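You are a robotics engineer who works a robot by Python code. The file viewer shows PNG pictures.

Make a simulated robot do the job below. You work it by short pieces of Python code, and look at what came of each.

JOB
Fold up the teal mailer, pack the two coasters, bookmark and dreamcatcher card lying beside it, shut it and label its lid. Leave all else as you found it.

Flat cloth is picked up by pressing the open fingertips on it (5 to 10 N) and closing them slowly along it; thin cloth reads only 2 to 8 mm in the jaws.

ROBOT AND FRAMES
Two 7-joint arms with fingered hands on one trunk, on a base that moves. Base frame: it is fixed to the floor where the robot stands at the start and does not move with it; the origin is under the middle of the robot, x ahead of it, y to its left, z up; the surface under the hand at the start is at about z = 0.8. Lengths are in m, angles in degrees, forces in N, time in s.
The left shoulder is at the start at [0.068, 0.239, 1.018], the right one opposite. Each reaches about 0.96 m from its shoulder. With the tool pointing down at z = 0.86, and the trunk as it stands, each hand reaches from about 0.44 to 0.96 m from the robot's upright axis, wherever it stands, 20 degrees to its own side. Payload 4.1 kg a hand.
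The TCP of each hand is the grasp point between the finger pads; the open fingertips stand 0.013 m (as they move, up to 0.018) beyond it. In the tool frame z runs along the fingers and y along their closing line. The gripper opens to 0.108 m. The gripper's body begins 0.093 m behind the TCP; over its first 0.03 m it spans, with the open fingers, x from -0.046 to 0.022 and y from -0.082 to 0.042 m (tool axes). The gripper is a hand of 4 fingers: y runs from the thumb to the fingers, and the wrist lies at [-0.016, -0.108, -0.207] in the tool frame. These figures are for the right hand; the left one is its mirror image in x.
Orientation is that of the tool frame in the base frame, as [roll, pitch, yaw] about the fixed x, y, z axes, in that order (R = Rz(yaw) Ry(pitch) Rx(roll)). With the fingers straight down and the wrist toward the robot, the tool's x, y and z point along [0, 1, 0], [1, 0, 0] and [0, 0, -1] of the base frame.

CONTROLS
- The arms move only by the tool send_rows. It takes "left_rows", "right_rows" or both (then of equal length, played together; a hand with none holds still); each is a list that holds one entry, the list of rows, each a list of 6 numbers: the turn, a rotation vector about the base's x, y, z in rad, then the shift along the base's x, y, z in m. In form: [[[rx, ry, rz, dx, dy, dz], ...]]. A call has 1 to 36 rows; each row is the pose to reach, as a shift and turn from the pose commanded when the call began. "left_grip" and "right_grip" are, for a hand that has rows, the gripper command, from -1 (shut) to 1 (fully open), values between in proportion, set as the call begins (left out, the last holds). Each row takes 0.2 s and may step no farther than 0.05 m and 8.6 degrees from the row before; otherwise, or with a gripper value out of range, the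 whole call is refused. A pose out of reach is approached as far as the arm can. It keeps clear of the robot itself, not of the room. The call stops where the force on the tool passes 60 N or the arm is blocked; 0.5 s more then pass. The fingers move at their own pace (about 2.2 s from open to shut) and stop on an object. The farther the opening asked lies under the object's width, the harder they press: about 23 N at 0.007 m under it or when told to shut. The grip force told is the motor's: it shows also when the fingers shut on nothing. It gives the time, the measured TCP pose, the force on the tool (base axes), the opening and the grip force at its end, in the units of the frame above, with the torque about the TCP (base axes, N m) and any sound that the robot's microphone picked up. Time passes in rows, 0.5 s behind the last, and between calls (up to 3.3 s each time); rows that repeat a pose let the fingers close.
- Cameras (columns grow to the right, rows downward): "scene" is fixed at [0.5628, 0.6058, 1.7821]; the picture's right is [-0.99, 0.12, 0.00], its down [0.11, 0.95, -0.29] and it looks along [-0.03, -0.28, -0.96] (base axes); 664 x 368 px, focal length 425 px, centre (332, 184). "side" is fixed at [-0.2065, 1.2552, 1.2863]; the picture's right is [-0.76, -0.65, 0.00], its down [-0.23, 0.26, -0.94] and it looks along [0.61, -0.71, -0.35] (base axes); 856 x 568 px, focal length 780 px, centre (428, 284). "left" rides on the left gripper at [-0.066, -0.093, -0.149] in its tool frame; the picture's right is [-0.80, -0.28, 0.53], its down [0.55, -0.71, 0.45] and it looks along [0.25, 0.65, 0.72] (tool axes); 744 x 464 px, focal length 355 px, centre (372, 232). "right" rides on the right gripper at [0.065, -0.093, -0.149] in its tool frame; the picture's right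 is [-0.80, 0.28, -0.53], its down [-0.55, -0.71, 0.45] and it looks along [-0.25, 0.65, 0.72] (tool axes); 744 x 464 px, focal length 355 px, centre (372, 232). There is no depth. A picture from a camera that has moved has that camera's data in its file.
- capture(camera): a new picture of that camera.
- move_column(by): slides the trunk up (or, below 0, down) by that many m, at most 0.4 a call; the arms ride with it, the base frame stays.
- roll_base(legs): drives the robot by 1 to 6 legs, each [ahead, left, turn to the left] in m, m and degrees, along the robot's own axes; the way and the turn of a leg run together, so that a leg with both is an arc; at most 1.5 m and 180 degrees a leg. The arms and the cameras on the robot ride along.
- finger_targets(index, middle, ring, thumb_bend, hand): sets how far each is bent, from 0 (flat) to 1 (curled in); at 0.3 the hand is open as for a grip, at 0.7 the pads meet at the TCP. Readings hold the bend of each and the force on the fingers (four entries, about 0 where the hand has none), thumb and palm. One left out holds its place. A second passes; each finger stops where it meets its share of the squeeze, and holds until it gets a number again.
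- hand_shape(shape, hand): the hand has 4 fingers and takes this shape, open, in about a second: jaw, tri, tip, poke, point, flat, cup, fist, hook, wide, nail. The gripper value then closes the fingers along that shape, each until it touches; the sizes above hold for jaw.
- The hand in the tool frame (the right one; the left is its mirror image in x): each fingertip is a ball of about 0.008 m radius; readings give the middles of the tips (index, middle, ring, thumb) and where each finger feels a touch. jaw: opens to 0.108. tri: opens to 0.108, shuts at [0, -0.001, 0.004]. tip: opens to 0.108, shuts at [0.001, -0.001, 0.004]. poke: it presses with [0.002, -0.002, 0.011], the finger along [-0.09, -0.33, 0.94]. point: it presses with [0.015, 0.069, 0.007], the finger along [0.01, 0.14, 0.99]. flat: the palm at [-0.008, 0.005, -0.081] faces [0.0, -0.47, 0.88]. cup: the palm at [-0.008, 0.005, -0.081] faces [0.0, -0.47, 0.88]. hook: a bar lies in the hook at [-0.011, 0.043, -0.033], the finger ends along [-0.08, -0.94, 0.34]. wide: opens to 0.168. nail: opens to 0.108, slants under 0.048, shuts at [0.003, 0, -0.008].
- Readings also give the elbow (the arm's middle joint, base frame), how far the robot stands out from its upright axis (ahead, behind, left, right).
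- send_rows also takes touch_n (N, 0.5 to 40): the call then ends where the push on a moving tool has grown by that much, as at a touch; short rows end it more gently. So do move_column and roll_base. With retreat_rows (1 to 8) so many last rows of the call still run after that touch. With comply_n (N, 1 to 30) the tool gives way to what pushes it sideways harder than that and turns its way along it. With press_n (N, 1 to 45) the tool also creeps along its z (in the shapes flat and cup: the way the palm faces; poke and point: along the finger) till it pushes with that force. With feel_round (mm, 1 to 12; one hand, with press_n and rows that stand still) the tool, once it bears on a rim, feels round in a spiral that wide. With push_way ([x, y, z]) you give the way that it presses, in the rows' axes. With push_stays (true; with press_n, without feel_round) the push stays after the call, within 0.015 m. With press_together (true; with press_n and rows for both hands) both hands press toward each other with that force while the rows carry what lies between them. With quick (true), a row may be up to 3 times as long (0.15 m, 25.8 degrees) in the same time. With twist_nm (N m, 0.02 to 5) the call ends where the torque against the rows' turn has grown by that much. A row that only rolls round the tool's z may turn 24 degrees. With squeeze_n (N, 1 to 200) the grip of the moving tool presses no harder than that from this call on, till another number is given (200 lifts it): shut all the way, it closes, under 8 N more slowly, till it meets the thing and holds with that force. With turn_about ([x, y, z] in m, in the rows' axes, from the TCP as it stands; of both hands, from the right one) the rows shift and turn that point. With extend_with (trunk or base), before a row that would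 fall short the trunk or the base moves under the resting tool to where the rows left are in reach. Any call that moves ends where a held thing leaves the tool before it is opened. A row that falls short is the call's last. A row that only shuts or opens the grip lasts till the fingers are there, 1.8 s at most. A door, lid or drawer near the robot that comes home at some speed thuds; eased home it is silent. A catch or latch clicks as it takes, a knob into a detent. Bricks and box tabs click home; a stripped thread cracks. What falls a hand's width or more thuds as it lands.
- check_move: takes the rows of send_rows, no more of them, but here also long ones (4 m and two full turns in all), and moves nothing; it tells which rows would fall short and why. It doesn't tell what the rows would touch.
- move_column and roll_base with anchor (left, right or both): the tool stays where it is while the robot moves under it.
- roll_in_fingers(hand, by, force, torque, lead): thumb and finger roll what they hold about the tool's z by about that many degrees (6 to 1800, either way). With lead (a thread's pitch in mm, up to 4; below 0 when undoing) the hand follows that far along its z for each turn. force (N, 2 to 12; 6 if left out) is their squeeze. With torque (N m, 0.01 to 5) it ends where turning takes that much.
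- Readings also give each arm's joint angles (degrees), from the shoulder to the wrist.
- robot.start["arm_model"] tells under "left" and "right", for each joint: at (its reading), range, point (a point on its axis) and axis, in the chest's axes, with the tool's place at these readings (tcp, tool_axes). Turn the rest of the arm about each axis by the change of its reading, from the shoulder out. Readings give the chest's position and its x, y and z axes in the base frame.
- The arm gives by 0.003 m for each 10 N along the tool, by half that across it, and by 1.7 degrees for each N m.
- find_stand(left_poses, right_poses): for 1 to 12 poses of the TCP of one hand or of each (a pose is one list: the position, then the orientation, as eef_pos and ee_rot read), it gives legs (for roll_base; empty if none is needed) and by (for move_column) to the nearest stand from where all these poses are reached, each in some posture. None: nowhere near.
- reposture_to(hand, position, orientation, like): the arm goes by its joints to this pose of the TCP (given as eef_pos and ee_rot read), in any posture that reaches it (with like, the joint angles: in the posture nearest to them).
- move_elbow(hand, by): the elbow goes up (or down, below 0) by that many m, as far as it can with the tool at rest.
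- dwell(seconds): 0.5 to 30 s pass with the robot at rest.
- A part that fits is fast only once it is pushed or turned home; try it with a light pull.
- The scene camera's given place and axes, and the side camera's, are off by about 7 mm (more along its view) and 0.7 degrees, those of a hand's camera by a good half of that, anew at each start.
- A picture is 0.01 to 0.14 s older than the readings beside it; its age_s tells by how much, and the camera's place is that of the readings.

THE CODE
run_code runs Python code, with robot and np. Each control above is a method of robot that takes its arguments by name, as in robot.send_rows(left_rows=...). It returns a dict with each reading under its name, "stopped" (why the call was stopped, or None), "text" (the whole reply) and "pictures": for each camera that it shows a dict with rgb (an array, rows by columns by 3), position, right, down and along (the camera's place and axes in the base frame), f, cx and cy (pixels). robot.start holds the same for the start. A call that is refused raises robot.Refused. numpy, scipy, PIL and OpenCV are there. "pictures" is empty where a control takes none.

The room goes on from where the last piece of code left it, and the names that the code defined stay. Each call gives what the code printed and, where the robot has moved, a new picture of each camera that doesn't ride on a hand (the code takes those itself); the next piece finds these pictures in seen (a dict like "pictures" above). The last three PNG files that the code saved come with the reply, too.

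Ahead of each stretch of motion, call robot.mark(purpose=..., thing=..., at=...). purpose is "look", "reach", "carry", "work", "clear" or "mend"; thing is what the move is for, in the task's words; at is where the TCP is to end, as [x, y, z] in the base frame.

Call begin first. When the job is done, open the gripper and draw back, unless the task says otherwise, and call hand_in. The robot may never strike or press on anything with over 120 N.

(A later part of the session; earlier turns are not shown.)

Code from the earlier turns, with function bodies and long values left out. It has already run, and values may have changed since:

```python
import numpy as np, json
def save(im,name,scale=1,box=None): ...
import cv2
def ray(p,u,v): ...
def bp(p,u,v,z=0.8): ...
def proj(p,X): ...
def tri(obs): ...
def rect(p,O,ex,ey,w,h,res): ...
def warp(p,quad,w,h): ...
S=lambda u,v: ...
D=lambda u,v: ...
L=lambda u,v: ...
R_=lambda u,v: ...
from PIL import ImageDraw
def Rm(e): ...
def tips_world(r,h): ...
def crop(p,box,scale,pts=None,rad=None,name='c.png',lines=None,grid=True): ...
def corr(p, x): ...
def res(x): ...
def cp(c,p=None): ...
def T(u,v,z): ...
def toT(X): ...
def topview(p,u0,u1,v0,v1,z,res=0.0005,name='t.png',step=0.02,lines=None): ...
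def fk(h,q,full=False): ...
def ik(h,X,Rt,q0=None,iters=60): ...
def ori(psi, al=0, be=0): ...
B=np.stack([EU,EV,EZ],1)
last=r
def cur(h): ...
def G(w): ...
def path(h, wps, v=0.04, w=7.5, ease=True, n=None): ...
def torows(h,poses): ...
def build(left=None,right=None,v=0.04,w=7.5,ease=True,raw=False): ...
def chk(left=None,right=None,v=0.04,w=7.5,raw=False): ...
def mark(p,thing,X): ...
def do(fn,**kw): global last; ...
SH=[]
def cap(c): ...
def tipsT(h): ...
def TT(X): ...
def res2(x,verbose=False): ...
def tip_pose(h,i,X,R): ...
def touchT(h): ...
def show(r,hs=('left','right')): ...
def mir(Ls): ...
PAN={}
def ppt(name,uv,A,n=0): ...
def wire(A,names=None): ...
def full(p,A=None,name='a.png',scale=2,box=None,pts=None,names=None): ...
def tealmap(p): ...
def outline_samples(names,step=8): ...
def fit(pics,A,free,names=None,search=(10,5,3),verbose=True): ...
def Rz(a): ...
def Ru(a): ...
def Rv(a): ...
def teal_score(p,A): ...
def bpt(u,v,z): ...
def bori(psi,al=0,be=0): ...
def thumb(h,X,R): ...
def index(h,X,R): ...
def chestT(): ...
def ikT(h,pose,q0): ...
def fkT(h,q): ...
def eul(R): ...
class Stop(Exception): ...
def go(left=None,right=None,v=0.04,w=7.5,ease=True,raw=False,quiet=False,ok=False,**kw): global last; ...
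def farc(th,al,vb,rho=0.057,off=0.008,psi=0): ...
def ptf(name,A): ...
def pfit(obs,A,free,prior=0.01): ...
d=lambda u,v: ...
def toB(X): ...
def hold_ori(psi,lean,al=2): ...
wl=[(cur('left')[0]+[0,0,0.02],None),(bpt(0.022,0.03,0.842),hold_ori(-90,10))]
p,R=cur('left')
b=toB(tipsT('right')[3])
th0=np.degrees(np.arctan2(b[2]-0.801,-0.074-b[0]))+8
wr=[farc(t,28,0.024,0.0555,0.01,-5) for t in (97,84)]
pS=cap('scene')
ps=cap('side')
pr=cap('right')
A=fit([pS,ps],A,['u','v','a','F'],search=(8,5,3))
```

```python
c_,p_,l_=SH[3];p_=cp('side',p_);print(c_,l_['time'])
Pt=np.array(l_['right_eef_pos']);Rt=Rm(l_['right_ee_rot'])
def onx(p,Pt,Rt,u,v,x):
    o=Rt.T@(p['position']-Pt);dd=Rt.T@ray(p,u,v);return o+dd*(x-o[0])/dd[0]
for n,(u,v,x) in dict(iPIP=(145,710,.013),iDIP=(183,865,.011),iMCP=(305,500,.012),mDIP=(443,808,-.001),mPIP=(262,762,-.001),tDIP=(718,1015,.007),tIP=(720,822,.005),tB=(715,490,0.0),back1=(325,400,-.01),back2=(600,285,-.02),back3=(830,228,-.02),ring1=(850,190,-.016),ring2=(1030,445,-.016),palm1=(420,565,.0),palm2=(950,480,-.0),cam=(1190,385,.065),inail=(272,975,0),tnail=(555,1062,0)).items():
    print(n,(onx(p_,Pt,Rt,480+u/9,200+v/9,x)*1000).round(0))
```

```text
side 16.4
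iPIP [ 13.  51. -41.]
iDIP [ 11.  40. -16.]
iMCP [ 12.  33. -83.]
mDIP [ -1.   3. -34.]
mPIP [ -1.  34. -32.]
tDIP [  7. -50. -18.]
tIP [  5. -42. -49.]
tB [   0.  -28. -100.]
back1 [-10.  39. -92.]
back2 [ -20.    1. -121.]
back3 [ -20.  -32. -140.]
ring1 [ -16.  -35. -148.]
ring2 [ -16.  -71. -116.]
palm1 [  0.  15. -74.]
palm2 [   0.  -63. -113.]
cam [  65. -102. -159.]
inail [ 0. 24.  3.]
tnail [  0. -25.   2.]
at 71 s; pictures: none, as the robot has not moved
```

```python
MCP=np.array([[9,33,-83],[-10,36,-81],[-29,33,-84]],float)/1000;LK=(0.0457,0.0275,0.018)
def finger_chain(m,tip,couple=0.95):
    d=tip-m;Dd=np.hypot(d[1],d[2]);best=None
    for a in np.radians(np.arange(0,110,1.)):
        e=LK[0]+LK[1]*np.exp(1j*a)+LK[2]*np.exp(1j*a*(1+couple))
        if best is None or abs(abs(e)-Dd)<best[0]: best=(abs(abs(e)-Dd),a,e)
    _,a,e=best;base=(d[2]-1j*d[1])/e;base/=abs(base)
    z1=base*LK[0];z2=z1+base*LK[1]*np.exp(1j*a)
    return [m,m+[d[0]*0.5,-z1.imag,z1.real],m+[d[0]*0.8,-z2.imag,z2.real],tip]
NAILT=[[0.0007,0.025,-0.0066],[-0.0099,-0.0042,-0.0508],[-0.0271,-0.009,-0.0605],[-0.0009,-0.0261,-0.009]]
def spheres(h,tips=None,shape='nail'):
    sg=np.array([1 if h=='right' else -1,1,1.]);tp=np.array(NAILT) if tips is None else np.array(tips)*sg
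    S=[]
    def seg(a,b,r0,r1,n,lab):
        for s in np.linspace(0,1,n): S.append((np.array(a)*(1-s)+np.array(b)*s,r0*(1-s)+r1*s,lab))
    for i,lab in enumerate('imr'):
        c=finger_chain(MCP[i],tp[i]);seg(c[0],c[1],.0105,.0095,5,lab+'1');seg(c[1],c[2],.0095,.009,4,lab+'2');seg(c[2],c[3],.009,.0075,3,lab+'3')
    tb=np.array([0,-0.028,-0.1]);t=tp[3]
    if shape=='nail': dip=t+[-0.001,-0.022,-0.0075]
    else:
        ph=np.radians(np.interp(t[1],[-0.09,-0.061,-0.033,-0.009],[-30,0,29,45]));dip=t-0.0232*np.array([0,np.sin(ph),np.cos(ph)])
    dv=dip-tb;Dd=np.linalg.norm(dv);l1,l2=0.053,0.0326;a=(l1*l1-l2*l2+Dd*Dd)/(2*Dd);hh=np.sqrt(max(l1*l1-a*a,0));e=dv/Dd;ip=tb+e*a+hh*np.array([0,-e[2],e[1]])
    seg(tb,ip,.016,.012,6,'t1');seg(ip,dip,.011,.009,4,'t2');seg(dip,t,.009,.0075,4,'t3')
    for x,x2 in ((.008,-.002),(-.012,-.016),(-.033,-.028)): seg([x,0.028,-0.089],[x2,-0.05,-0.128],.014,.02,6,'palm')
    seg([-.016,-.053,-.132],[-.016,-.075,-.162],.03,.036,3,'ring');seg([-.016,-.085,-.176],[-.016,-.108,-.207],.048,.058,3,'wrist')
    seg([0.01,-.07,-.15],[.055,-.095,-.157],.008,.008,4,'brk');seg([.065,-.098,-.155],[.068,-.106,-.163],.019,.019,2,'cam')
    return np.array([s[0]*sg for s in S]),np.array([s[1] for s in S]),[s[2] for s in S]
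def placed(sp,pose): return pose[0]+sp[0]@pose[1].T,sp[1],sp[2]
def hh(a,b):
    Dm=np.linalg.norm(a[0][:,None]-b[0][None],axis=2)-a[1][:,None]-b[1][None];i,j=np.unravel_index(Dm.argmin(),Dm.shape);return round(Dm[i,j]*1000),a[2][i],b[2][j]
def pdist(X,name,A):
    R,t=ptf(name,A);q=(X-t)@R*1000;poly=np.array(PAN[name][2],np.float32)
    d2=np.array([-cv2.pointPolygonTest(poly,(float(a),float(b)),True) for a,b in q[:,:2]]).clip(0)
    return np.hypot(d2,q[:,2])/1000-0.0008,q
def hb(a,A,lim=10,names=None):
    out={}
    for k in names or PAN:
        dd,q=pdist(a[0],k,A);dd=dd-a[1];i=dd.argmin()
        if dd[i]*1000<lim: out[k]=(round(dd[i]*1000),a[2][i])
    zz=a[0][:,2]-a[1]-0.8;zz[a[0][:,0]<-0.172-a[1]]=1;i=zz.argmin()
    if zz[i]*1000<lim: out['table']=(round(zz[i]*1000),a[2][i])
    return out
SPN={h:spheres(h) for h in('left','right')}
def drawhand(I,p,a,box,scale,col=(255,255,0)):
    dr=ImageDraw.Draw(I)
    for X,r in zip(TT(a[0]),a[1]):
        dep=(X-p['position'])@p['along']
        if dep<0.03: continue
        uv=(proj(p,X)-box[:2])*scale;rr=r*p['f']/dep*scale;dr.ellipse([uv[0]-rr,uv[1]-rr,uv[0]+rr,uv[1]+rr],outline=col)
box=(470,130,700,340);I=crop(p_,box,6,name=None);drawhand(I,p_,placed(SPN['right'],(toT(Pt),B.T@Rt)),box,6);I.save('a.png')
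hold=(bpt(0.05,0.026,0.803),hold_ori(-90,12))
for t in (110,125,140,150):
    a=placed(SPN['right'],farc(t,32,0.024,0.0555,0.0105,-5));l=placed(SPN['left'],hold)
    print(t,hh(a,l),hb(a,dict(A,F=t)),hb(l,dict(A,F=t),names=['F','eFL']))
```

```text
110 (52, 'i2', 'palm') {'F': (2, 't3')} {'table': (3, 'i3')}
125 (38, 'i2', 'palm') {'F': (2, 't3')} {'table': (3, 'i3')}
140 (27, 'i2', 'palm') {'F': (2, 't3')} {'table': (3, 'i3')}
150 (21, 'i2', 'palm') {'F': (2, 't3')} {'table': (3, 'i3')}
at 71 s; pictures: a.png
```

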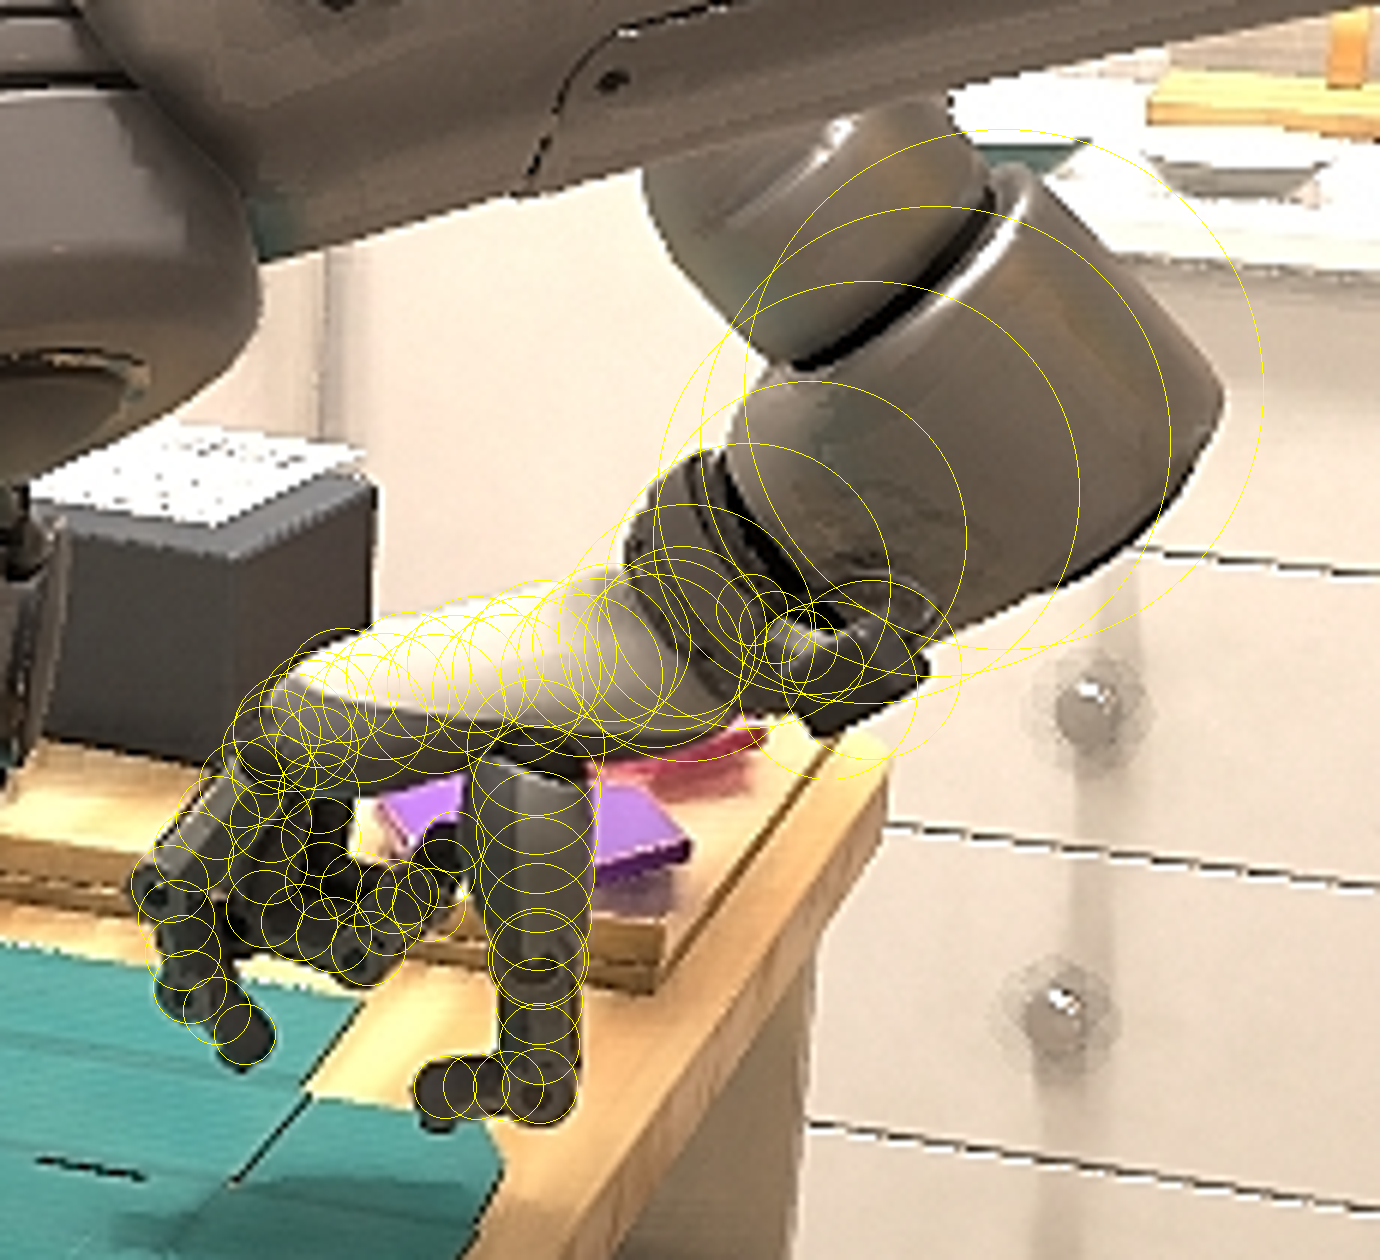

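```python
l=placed(spheres('left',last['left_fingertips']),cur('left'))
for al,psi in [(32,-5),(45,-5),(55,-5),(45,-25),(55,-25),(40,-40),(50,-40)]:
    for t in (140,150):
        a=placed(SPN['right'],farc(t,al,0.02,0.053,0.0105,psi))
        print(al,psi,t,hh(a,l),hb(a,dict(A,F=t),20),hb(l,dict(A,F=t),20,names=['F','eFL']))
chk(right=[farc(t,28+(t-85)*0.4,0.02,0.053,0.0105,-5-(t-85)*0.3) for t in (100,115,130,145)],v=0.012)
```

```text
32 -5 140 (-12, 'i2', 'palm') {'F': (2, 't3')} {'table': (4, 'i3')}
32 -5 150 (-17, 'i2', 'palm') {'F': (2, 't3')} {'F': (18, 'i2'), 'table': (4, 'i3')}
45 -5 140 (-4, 'i2', 'palm') {'F': (2, 't3')} {'table': (4, 'i3')}
45 -5 150 (-8, 'i2', 'palm') {'base': (16, 't2'), 'F': (2, 't3'), 'table': (17, 't2')} {'F': (18, 'i2'), 'table': (4, 'i3')}
55 -5 140 (5, 'i2', 'palm') {'base': (19, 't2'), 'F': (2, 't3')} {'table': (4, 'i3')}
55 -5 150 (-2, 'i2', 'palm') {'base': (12, 't2'), 'F': (-2, 't2'), 'table': (14, 't2')} {'F': (18, 'i2'), 'table': (4, 'i3')}
45 -25 140 (-4, 'i2', 'palm') {'F': (2, 't3')} {'table': (4, 'i3')}
45 -25 150 (-10, 'i2', 'palm') {'base': (16, 't2'), 'F': (1, 't2'), 'table': (17, 't2')} {'F': (18, 'i2'), 'table': (4, 'i3')}
55 -25 140 (7, 'i2', 'palm') {'base': (19, 't2'), 'F': (1, 't2')} {'table': (4, 'i3')}
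55 -25 150 (-1, 'i2', 'palm') {'base': (12, 't2'), 'F': (-2, 't2'), 'table': (14, 't2')} {'F': (18, 'i2'), 'table': (4, 'i3')}
40 -40 140 (0, 'i2', 'palm') {'F': (2, 't3')} {'table': (4, 'i3')}
40 -40 150 (-6, 'i2', 'i1') {'base': (17, 't2'), 'F': (2, 't2'), 'table': (19, 't2')} {'F': (18, 'i2'), 'table': (4, 'i3')}
50 -40 140 (5, 'i2', 'palm') {'F': (2, 't2')} {'table': (4, 'i3')}
50 -40 150 (-2, 'i2', 'palm') {'base': (14, 't2'), 'F': (-2, 't2'), 'table': (16, 't2')} {'F': (18, 'i2'), 'table': (4, 'i3')}
rows [6]
every row is in reach
right fingertips at the last pose, as now bent (base frame): [[0.489, 0.445, 0.878], [0.45, 0.407, 0.883], [0.451, 0.388, 0.885], [0.462, 0.426, 0.839]]
at 71 s; pictures: scene, side
```

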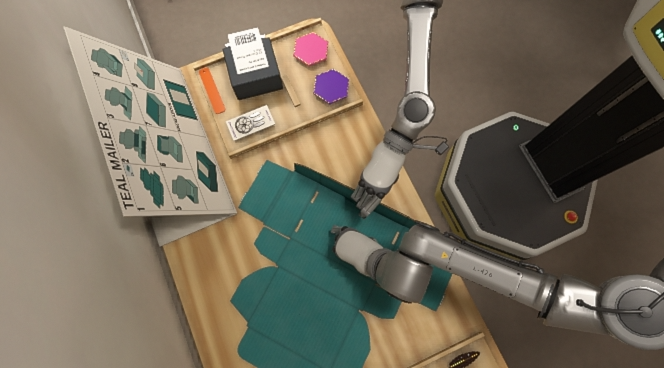

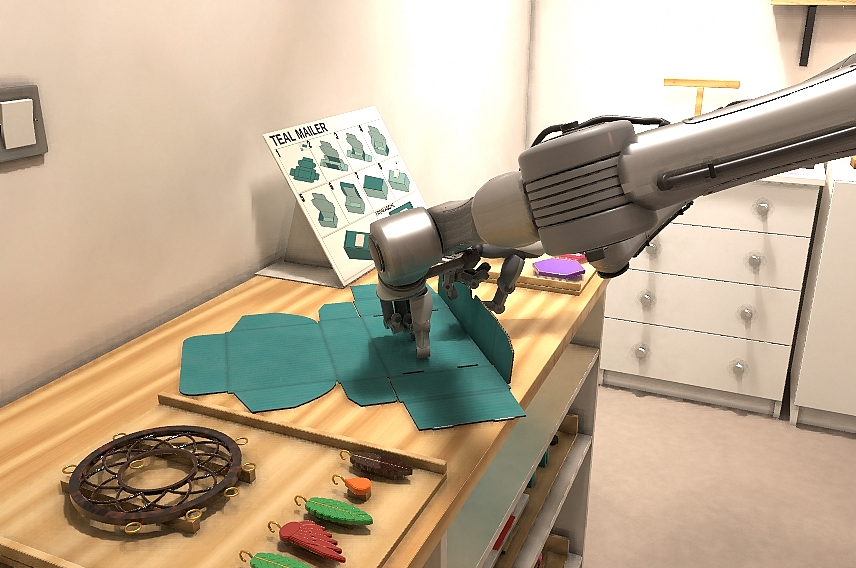

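```python
mark('work','teal mailer front wall',farc(60,28,0.024)[0])
go(right=[farc(t,27,0.024,0.0555,0.01,-5) for t in (72,59)],v=0.012)
pS=cap('scene');ps=cap('side');pr=cap('right')
A['F']=66;A=fit([pS,ps,pr],A,['u','v','a','F'],search=(8,5,3))
mark('work','teal mailer base, held down',hold[0])
p,R=cur('left')
go(left=[(p+[0,0,0.012],R),(bpt(0.042,0.026,0.813),hold_ori(-90,12,0)),(bpt(0.048,0.026,0.8065),hold_ori(-90,12,0))],v=0.02)
p,R=cur('left');go(left=[(p,R)]*5,raw=True,press_n=24,push_way=[0,0,-1],push_stays=True)
pS=cap('scene');ps=cap('side');pr=cap('right')
A=fit([pS,ps,pr],A,['u','v','a','F'],search=(8,5,3))
full(pr,A,'a.png')
```

```text
t 72.9 stopped: None
  left T [ 22.6  11.1 802.8] rot [177.7, 9.3, 55.1] F [-4.8  3.9 26.4] w 0.0354 ff [8.0, 0.1, 0.1, 0.1, 18.7, 0.0] q [66.5, 27.2, -81.1, 64.5, 92.0, -31.5, -6.4]
     touch T [[39.5, -3.3, 802.8], None, None, [15.2, 30.3, 802.7]]
  right T [-49.4 -51.  845. ] rot [153.4, -0.2, 139.5] F [-1.1 -0.5 -0.1] w 0.0354 ff [0.0, 0.1, 0.0, 0.0, 0.7, 0.0] q [47.5, 43.7, -81.7, 94.8, -20.2, -30.3, 93.2]
     touch T [None, None, None, [-66.9, -63.2, 844.7]]
  >> left_still pressing with: 28
fit n [191, 197, 150] rms 0.94 {'u': np.float64(28.8), 'v': np.float64(-17.2), 'a': np.float64(38.3), 'F': np.float64(59.4)}
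t 74.4 stopped: None
  left T [ 47.8  27.9 802.1] rot [180.0, 12.5, 54.7] F [-5.5 -5.  22.2] w 0.0355 ff [10.3, 0.0, 0.1, 0.0, 11.2, 0.1] q [66.9, 20.5, -71.3, 45.4, 103.6, -43.6, -26.0]
     touch T [[64.1, 14.6, 802.2], None, None, [41.1, 46.9, 802.7]]
  right T [-47.8 -52.  845.2] rot [153.3, -0.3, 139.6] F [-0.  -0.1 -0.6] w 0.0359 ff [0.0, 0.1, 0.1, 0.0, 0.2, 0.1] q [47.5, 43.7, -81.7, 94.9, -20.3, -30.3, 93.2]
t 75.9 stopped: None
  left T [ 49.7  25.9 803.3] rot [179.8, 12.5, 54.5] F [-7.  -5.6 24.4] w 0.0356 ff [15.3, 0.0, 0.1, 0.1, 8.5, 0.0] q [66.9, 20.1, -71.0, 44.7, 103.8, -43.7, -26.7]
     touch T [[64.8, 12.0, 803.1], None, None, [42.5, 45.5, 803.7]]
  right T [-47.8 -51.9 845.3] rot [153.3, -0.3, 139.6] F [0.9 0.1 0.1] w 0.0357 ff [0.1, 0.0, 0.1, 0.1, 0.2, 0.1] q [47.5, 43.7, -81.7, 94.8, -20.2, -30.3, 93.2]
  >> left_still pressing with: 24
fit n [178, 194, 141] rms 1.15 {'u': np.float64(30.2), 'v': np.float64(-17.1), 'a': np.float64(38.2), 'F': np.float64(57.7)}
at 76 s; pictures: scene, side, a.png
```

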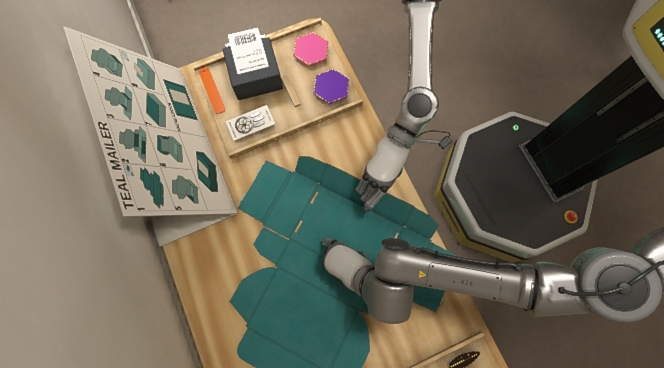

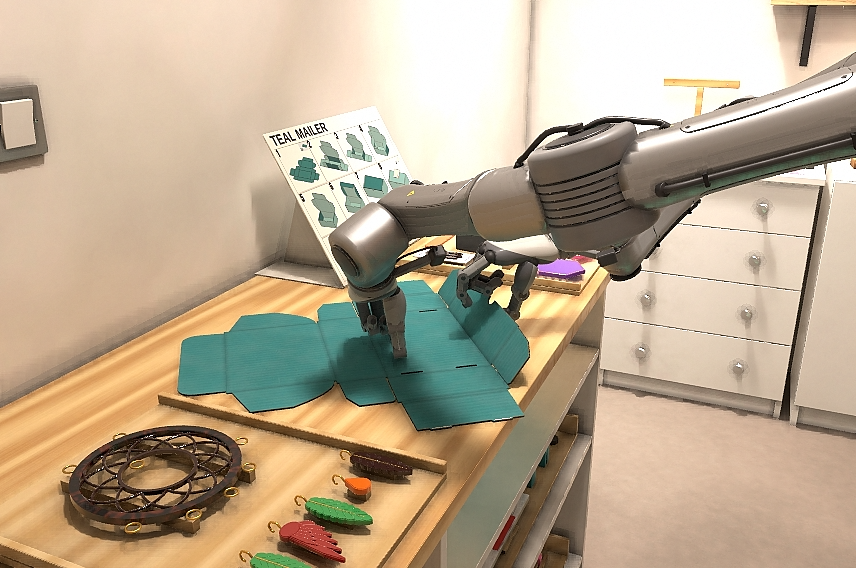

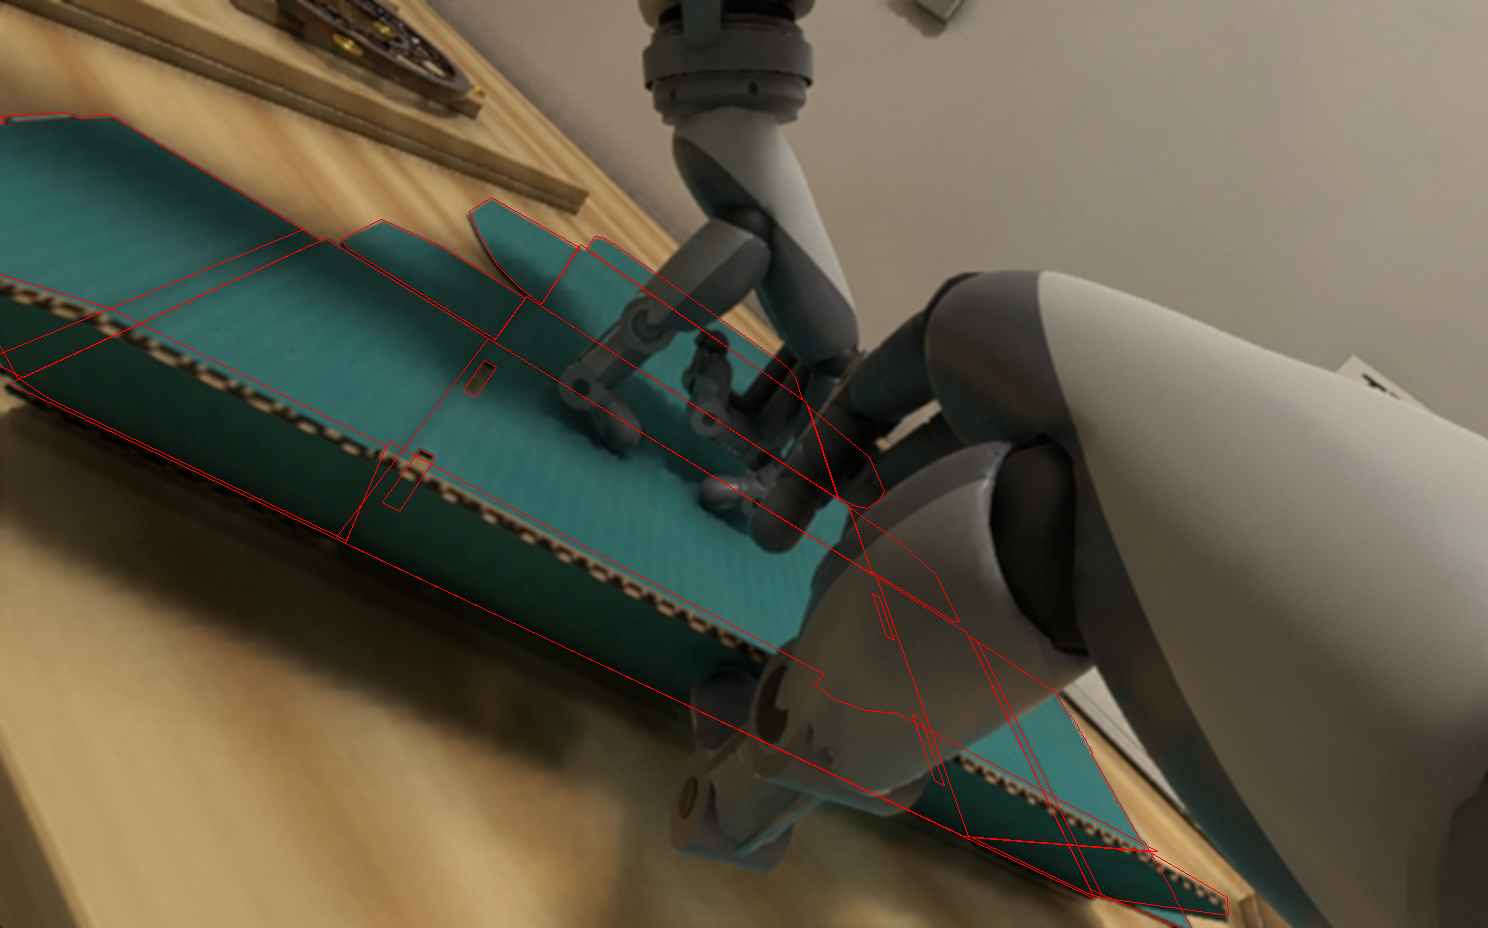

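```python
def fa(t): return farc(t,np.interp(t,[60,110,150],[27,30,36]),0.024,0.054,np.interp(t,[60,100,150],[0.009,0.0102,0.0108]),-5)
l=placed(spheres('left',last['left_fingertips']),cur('left'));print(hh(placed(SPN['right'],fa(147)),l))
mark('work','teal mailer front wall',fa(147)[0])
go(right=[fa(t) for t in (75,90,105,120,135,147)],v=0.012)
pS=cap('scene');ps=cap('side');pr=cap('right');pl=cap('left')
A['F']=146;A=fit([pS,ps,pr],A,['u','v','a'],[k for k in PAN if k not in('F','eFL','eFR')],search=(5,3))
full(pr,A,'a.png');full(ps,A,'b.png',3,(170,230,610,450))
do('dwell',seconds=3)
```

```text
(21, 'i2', 'palm')
t 78.2 stopped: None
  left T [ 50.   29.2 803.4] rot [179.4, 12.3, 54.5] F [-4.2 -0.6 23.8] w 0.0361 ff [17.1, 0.0, 0.0, 0.0, 6.8, 0.0] q [66.8, 20.2, -70.6, 44.3, 103.9, -43.8, -27.5]
     touch T [[66.7, 14.7, 803.2], None, None, [42.5, 49.6, 802.9]]
  right T [  7.7  -6.2 851.1] rot [144.4, 0.3, 140.2] F [-5.2 -5.4  4.9] w 0.0348 ff [0.1, 0.0, 0.0, 0.1, 9.2, 0.0] q [42.1, 31.6, -68.2, 78.6, -34.1, -20.2, 94.1]
     touch T [None, None, None, [-9.2, -10.7, 840.6]]
  >> left_still pressing with: 24
fit n [159, 190, 85] rms 0.88 {'u': np.float64(32.1), 'v': np.float64(-15.4), 'a': np.float64(38.0)}
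t 81.3 stopped: None
  left T [ 49.9  29.4 803.3] rot [179.5, 12.3, 54.5] F [-4.  -1.5 23.6] w 0.0364 ff [14.9, 0.0, 0.1, 0.0, 8.7, 0.0] q [66.9, 20.1, -70.7, 44.2, 103.9, -43.9, -27.4]
     touch T [[67.1, 13.5, 802.6], None, None, [41.5, 50.0, 802.8]]
  right T [  8.2  -5.3 855. ] rot [144.4, 0.2, 140.2] F [-2.9 -1.3  9.8] w 0.0349 ff [0.1, 0.0, 0.1, 0.0, 9.5, 0.0] q [42.5, 31.7, -68.4, 78.7, -33.6, -20.4, 94.0]
     touch T [None, None, None, [-8.4, -11.3, 841.8]]
  >> left_still pressing with: 24
at 81 s; pictures: scene, side, a.png, b.png
```

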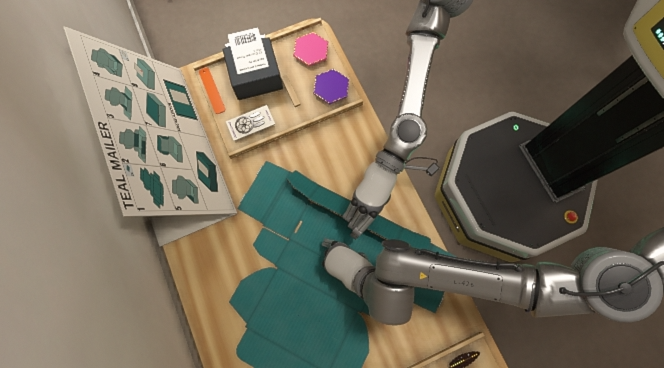

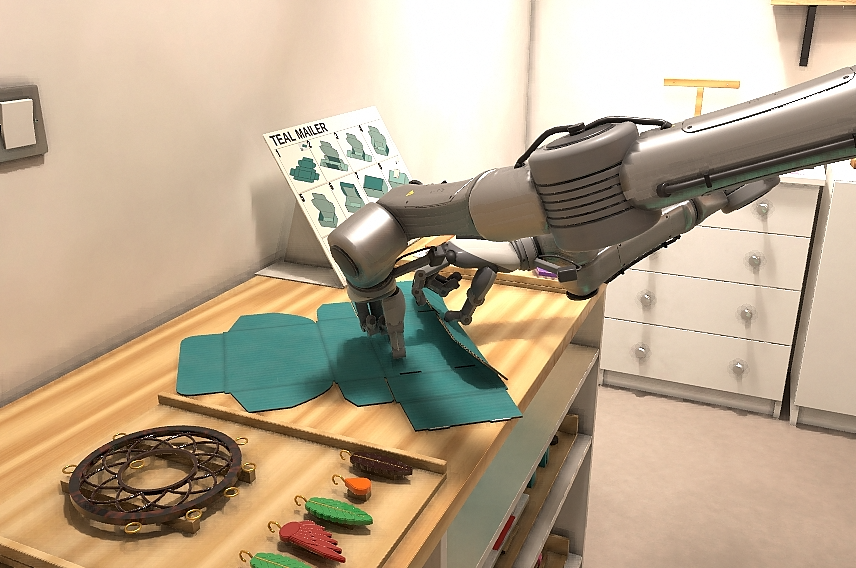

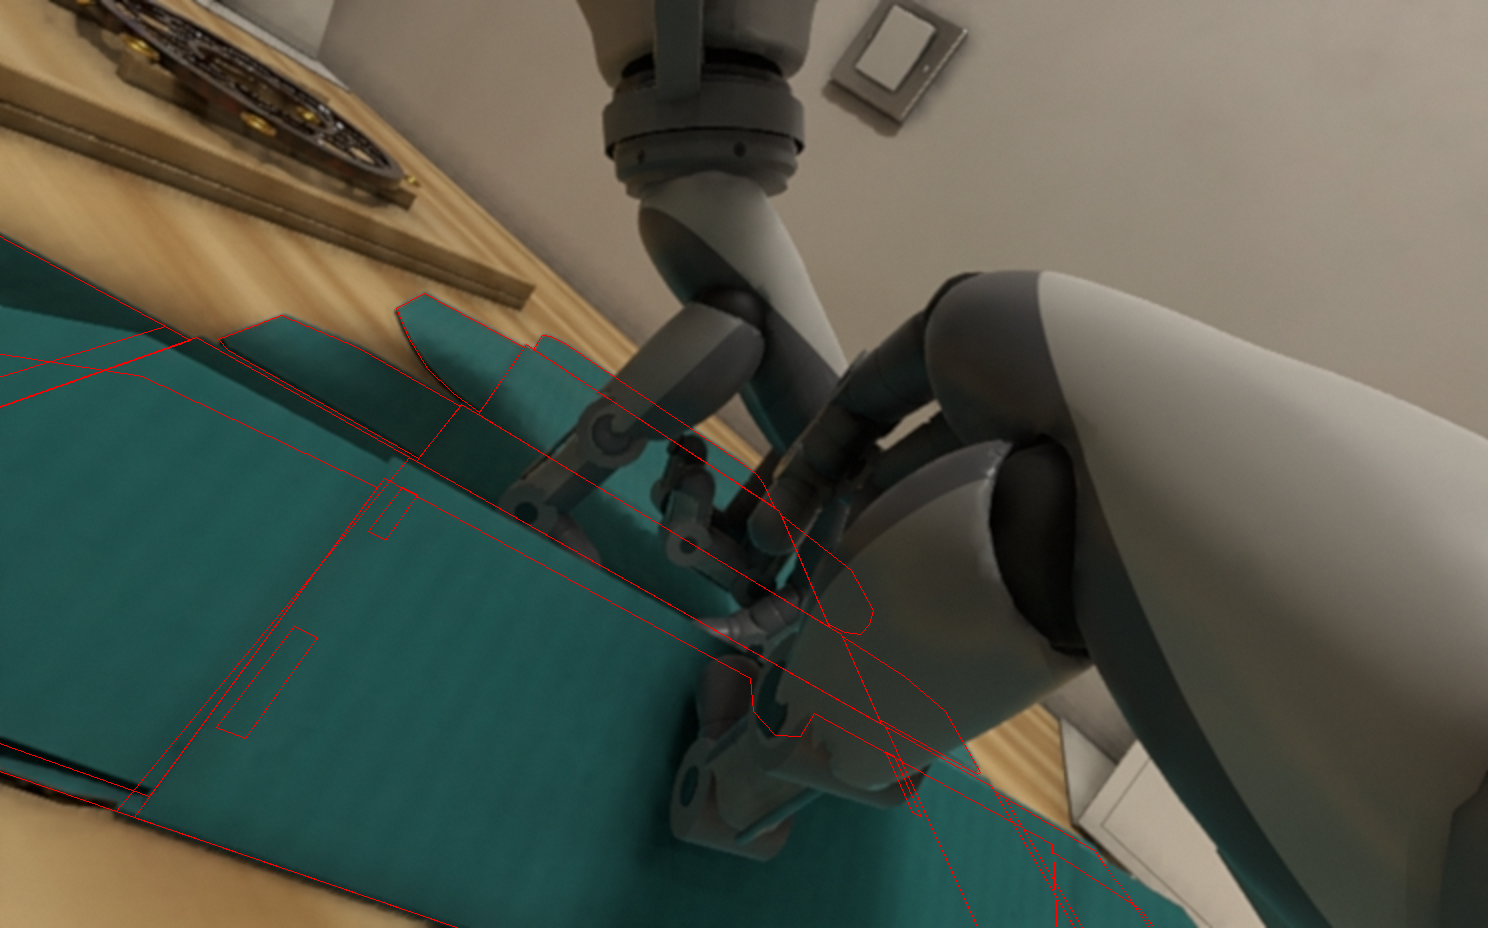

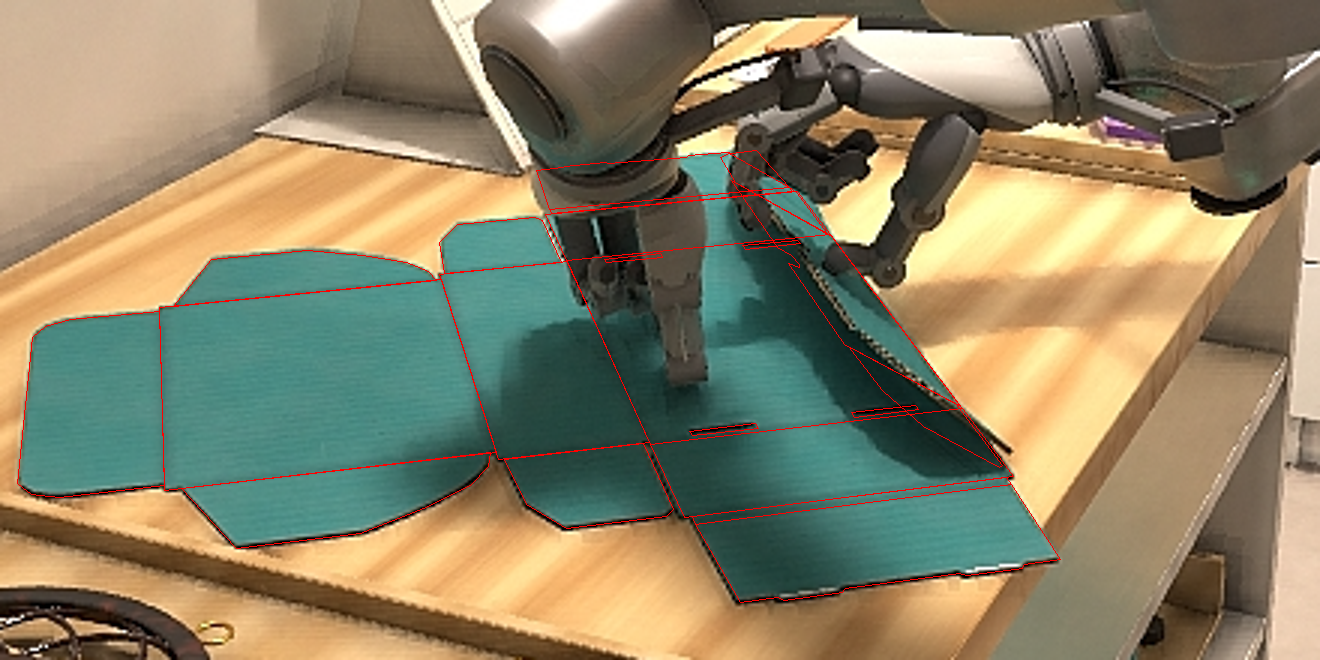

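```python
pS=cap('scene');ps=cap('side');pr=cap('right');pl=cap('left')
A.update(F=139,eFL=-12,eFR=-12)
full(pl,A,'a.png');full(ps,None,'b.png',10,(400,270,530,400));full(pr,None,'c.png',5,(0,130,300,464))
```

```text
at 81 s; pictures: a.png, b.png, c.png
```

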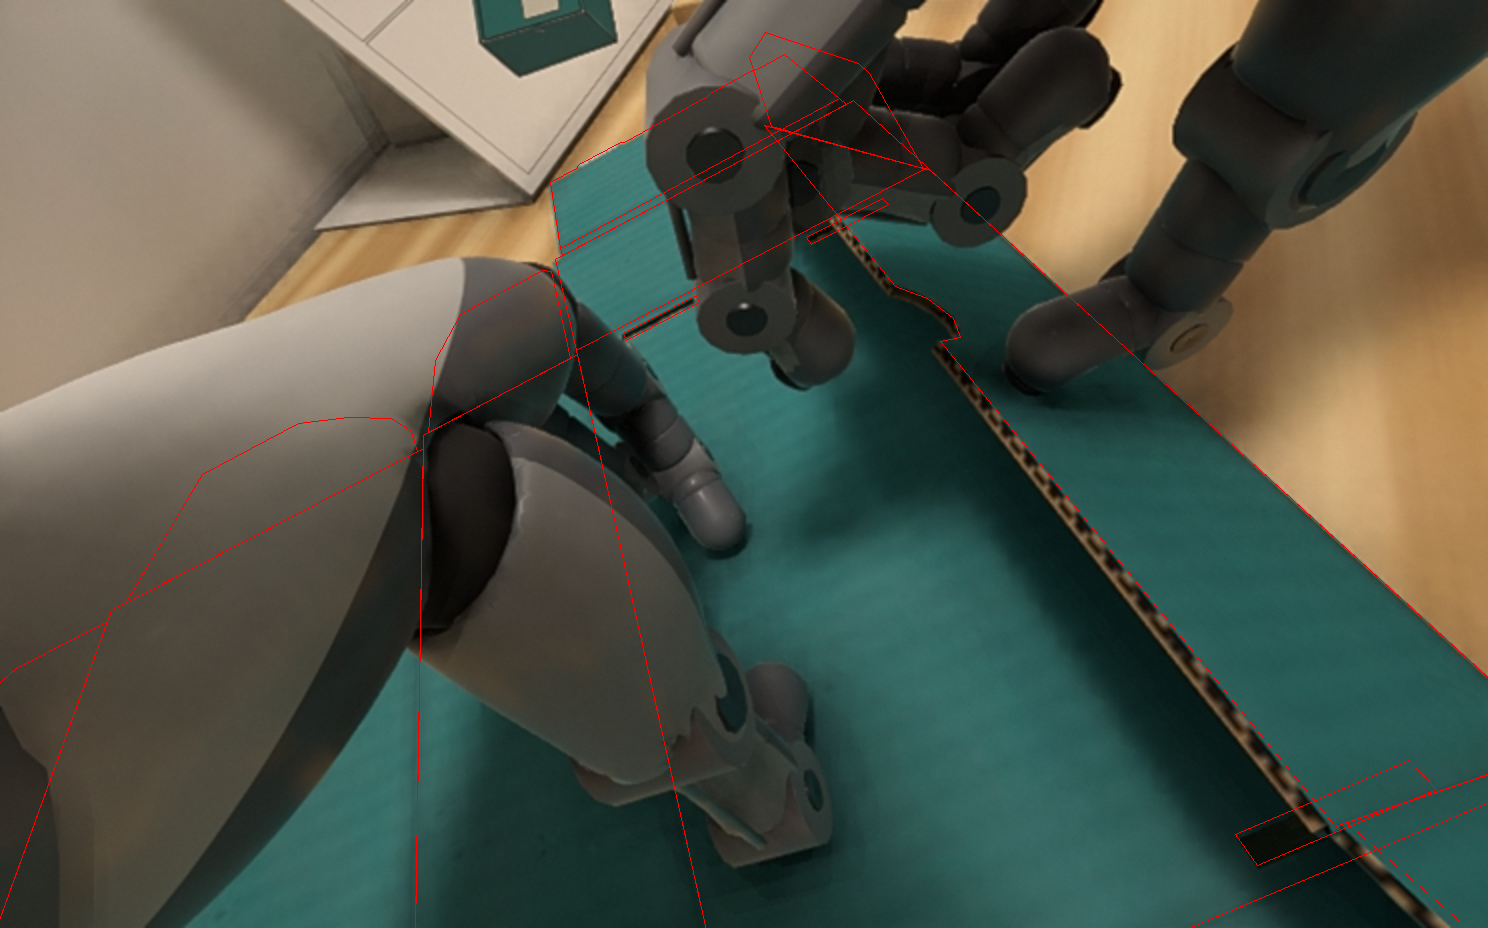

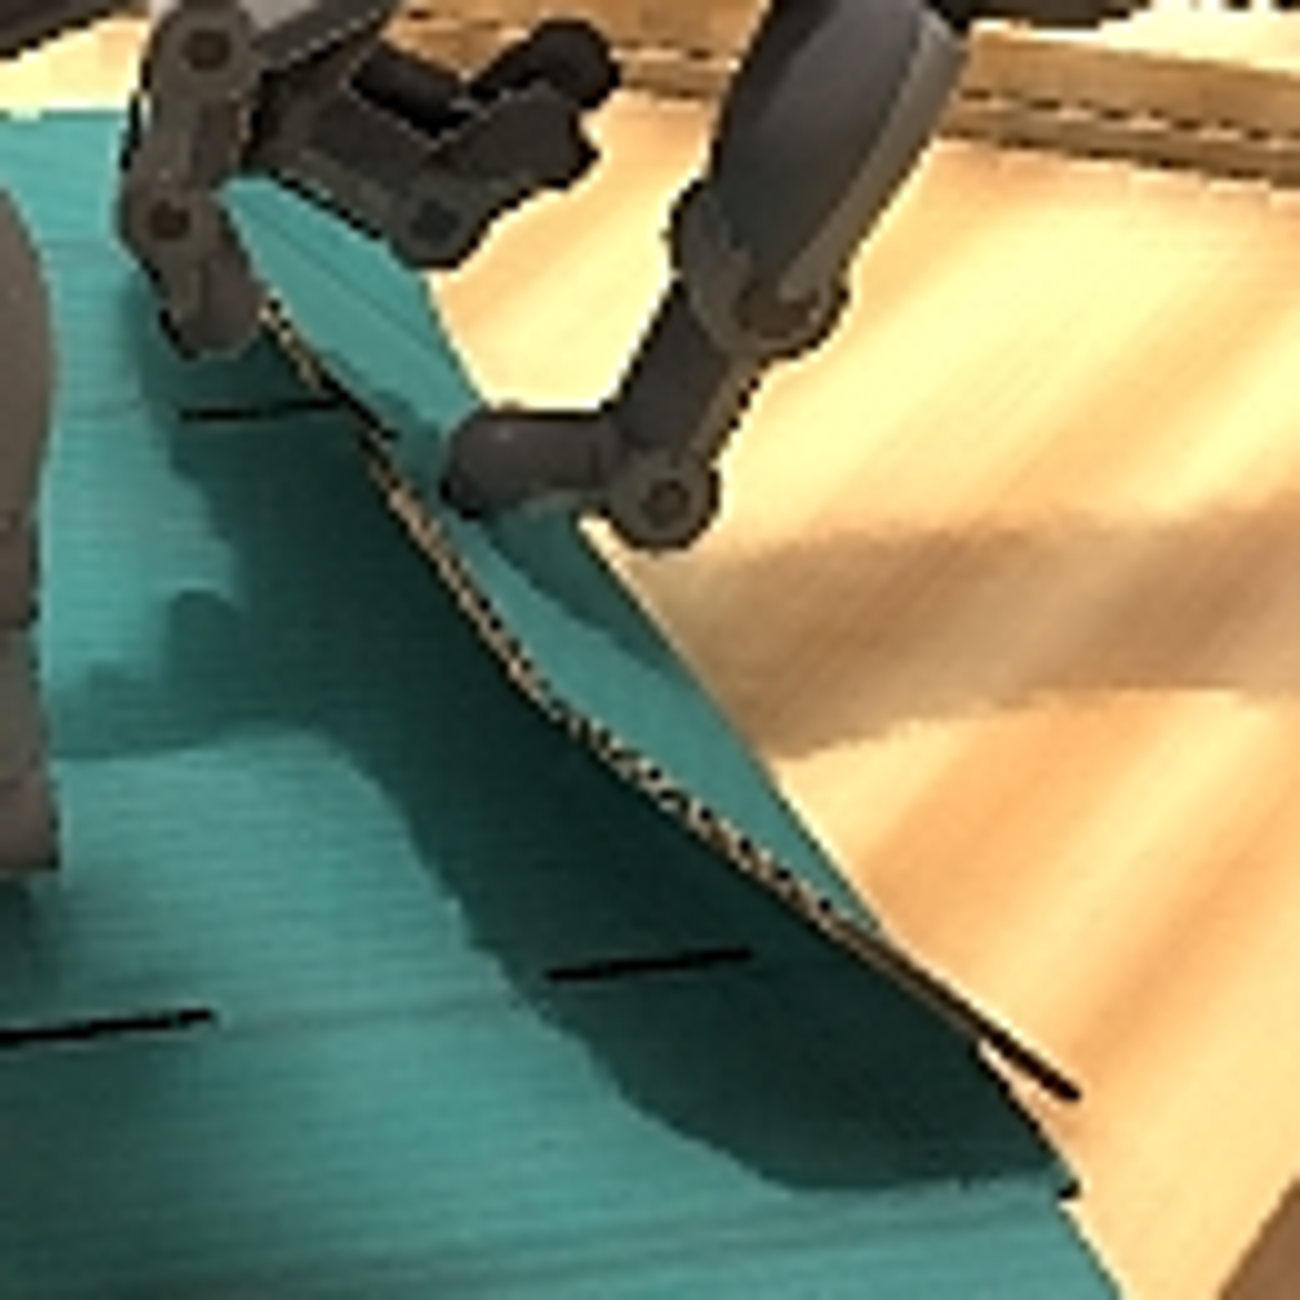

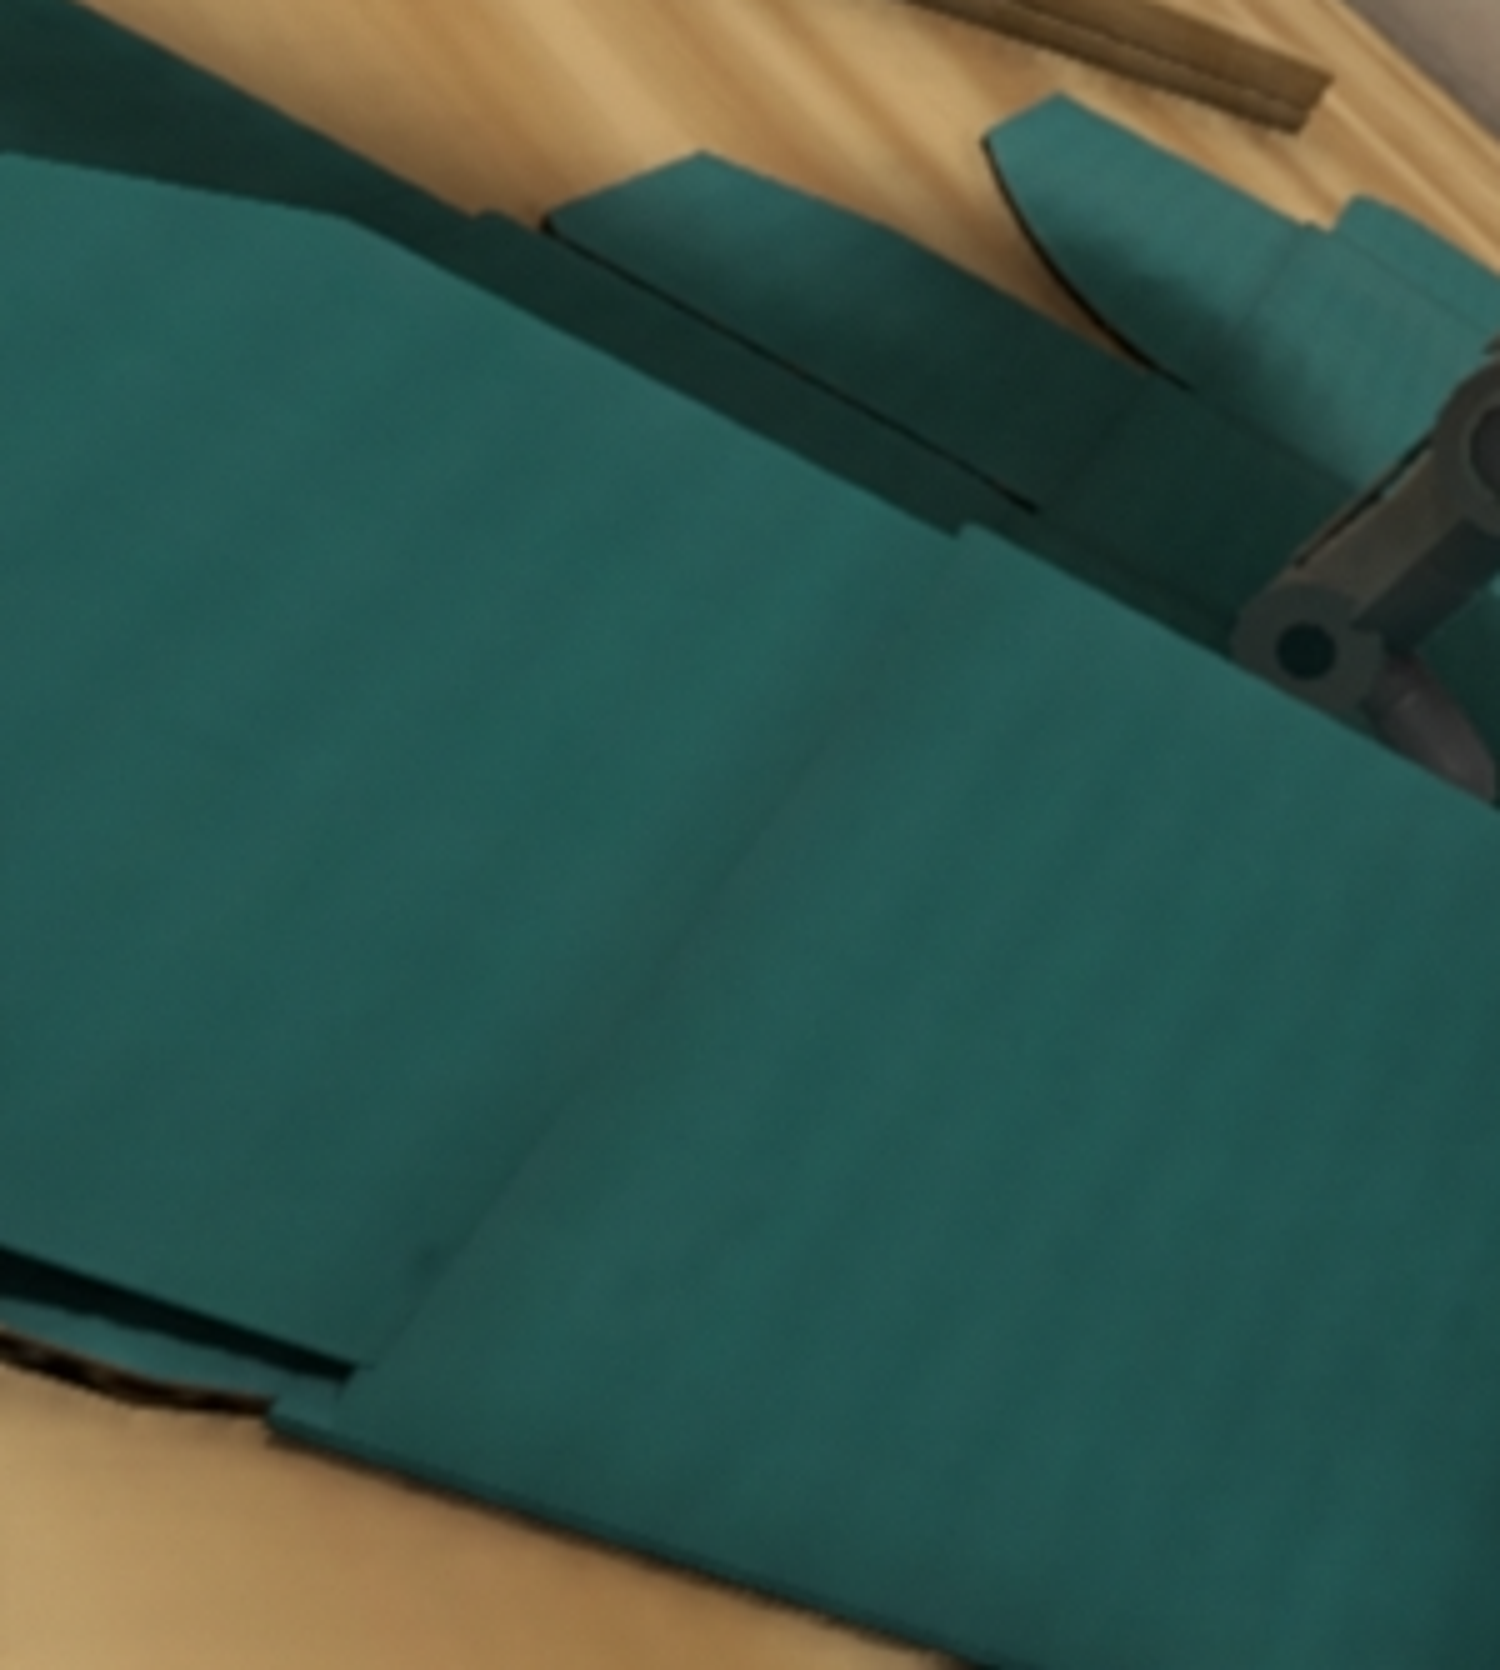

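```python
go(right=[fa(t) for t in (135,120,105,92)],v=0.012)
pS=cap('scene');ps=cap('side');pr=cap('right');pl=cap('left')
A.update(F=92,eFL=-4,eFR=-4);A=fit([pS,ps,pr],A,['u','v','a','F','eFL','eFR'],search=(8,5,3))
if last['right_finger forces'][4]>0.25:
    go(right=[fa(t) for t in (80,68)],v=0.012)
    pS=cap('scene');ps=cap('side');pr=cap('right');pl=cap('left')
    A.update(F=76);A=fit([pS,ps,pr],A,['u','v','a','F','eFL','eFR'],search=(10,5,3))
full(pr,A,'a.png');full(ps,A,'b.png',3,(170,230,610,450))
```

```text
t 82.9 stopped: None
  left T [ 50.2  29.1 803.2] rot [179.7, 12.4, 54.5] F [-6.1 -1.6 25.4] w 0.0364 ff [15.7, 0.0, 0.0, 0.0, 9.6, 0.1] q [66.9, 20.3, -70.9, 44.6, 103.8, -43.7, -26.9]
     touch T [[67.1, 14.4, 801.9], None, None, [42.7, 49.5, 802.7]]
  right T [-24.9 -31.1 854.2] rot [150.9, 0.2, 139.7] F [-1.8 -0.8 -0.5] w 0.0354 ff [0.0, 0.0, 0.0, 0.1, 1.3, 0.1] q [48.1, 39.9, -79.5, 89.7, -21.9, -28.4, 93.3]
     touch T [None, None, None, [-39.8, -43.2, 843.2]]
  >> left_still pressing with: 24
fit n [174, 190, 162] rms 1.10 {'u': np.float64(32.3), 'v': np.float64(-16.3), 'a': np.float64(38.1), 'F': np.float64(91.9), 'eFL': np.float64(-0.8), 'eFR': np.float64(-0.7)}
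t 84.0 stopped: None
  left T [ 50.2  29.1 803.2] rot [179.7, 12.4, 54.5] F [-6.2 -2.3 25.2] w 0.0365 ff [15.9, 0.0, 0.0, 0.1, 9.7, 0.1] q [66.9, 20.2, -70.9, 44.6, 103.8, -43.7, -27.0]
     touch T [[67.0, 14.4, 802.5], None, None, [41.6, 49.4, 803.1]]
  right T [-39.2 -46.  851.8] rot [152.5, -0.5, 140.2] F [-0.  -0.4 -0.4] w 0.0349 ff [0.0, 0.1, 0.0, 0.0, 0.1, 0.0] q [48.1, 42.7, -80.8, 93.2, -19.8, -29.0, 92.7]
  >> left_still pressing with: 24
fit n [172, 200, 193] rms 0.93 {'u': np.float64(31.9), 'v': np.float64(-15.4), 'a': np.float64(38.1), 'F': np.float64(77.9), 'eFL': np.float64(-1.2), 'eFR': np.float64(-0.9)}
at 84 s; pictures: scene, side, a.png, b.png
```

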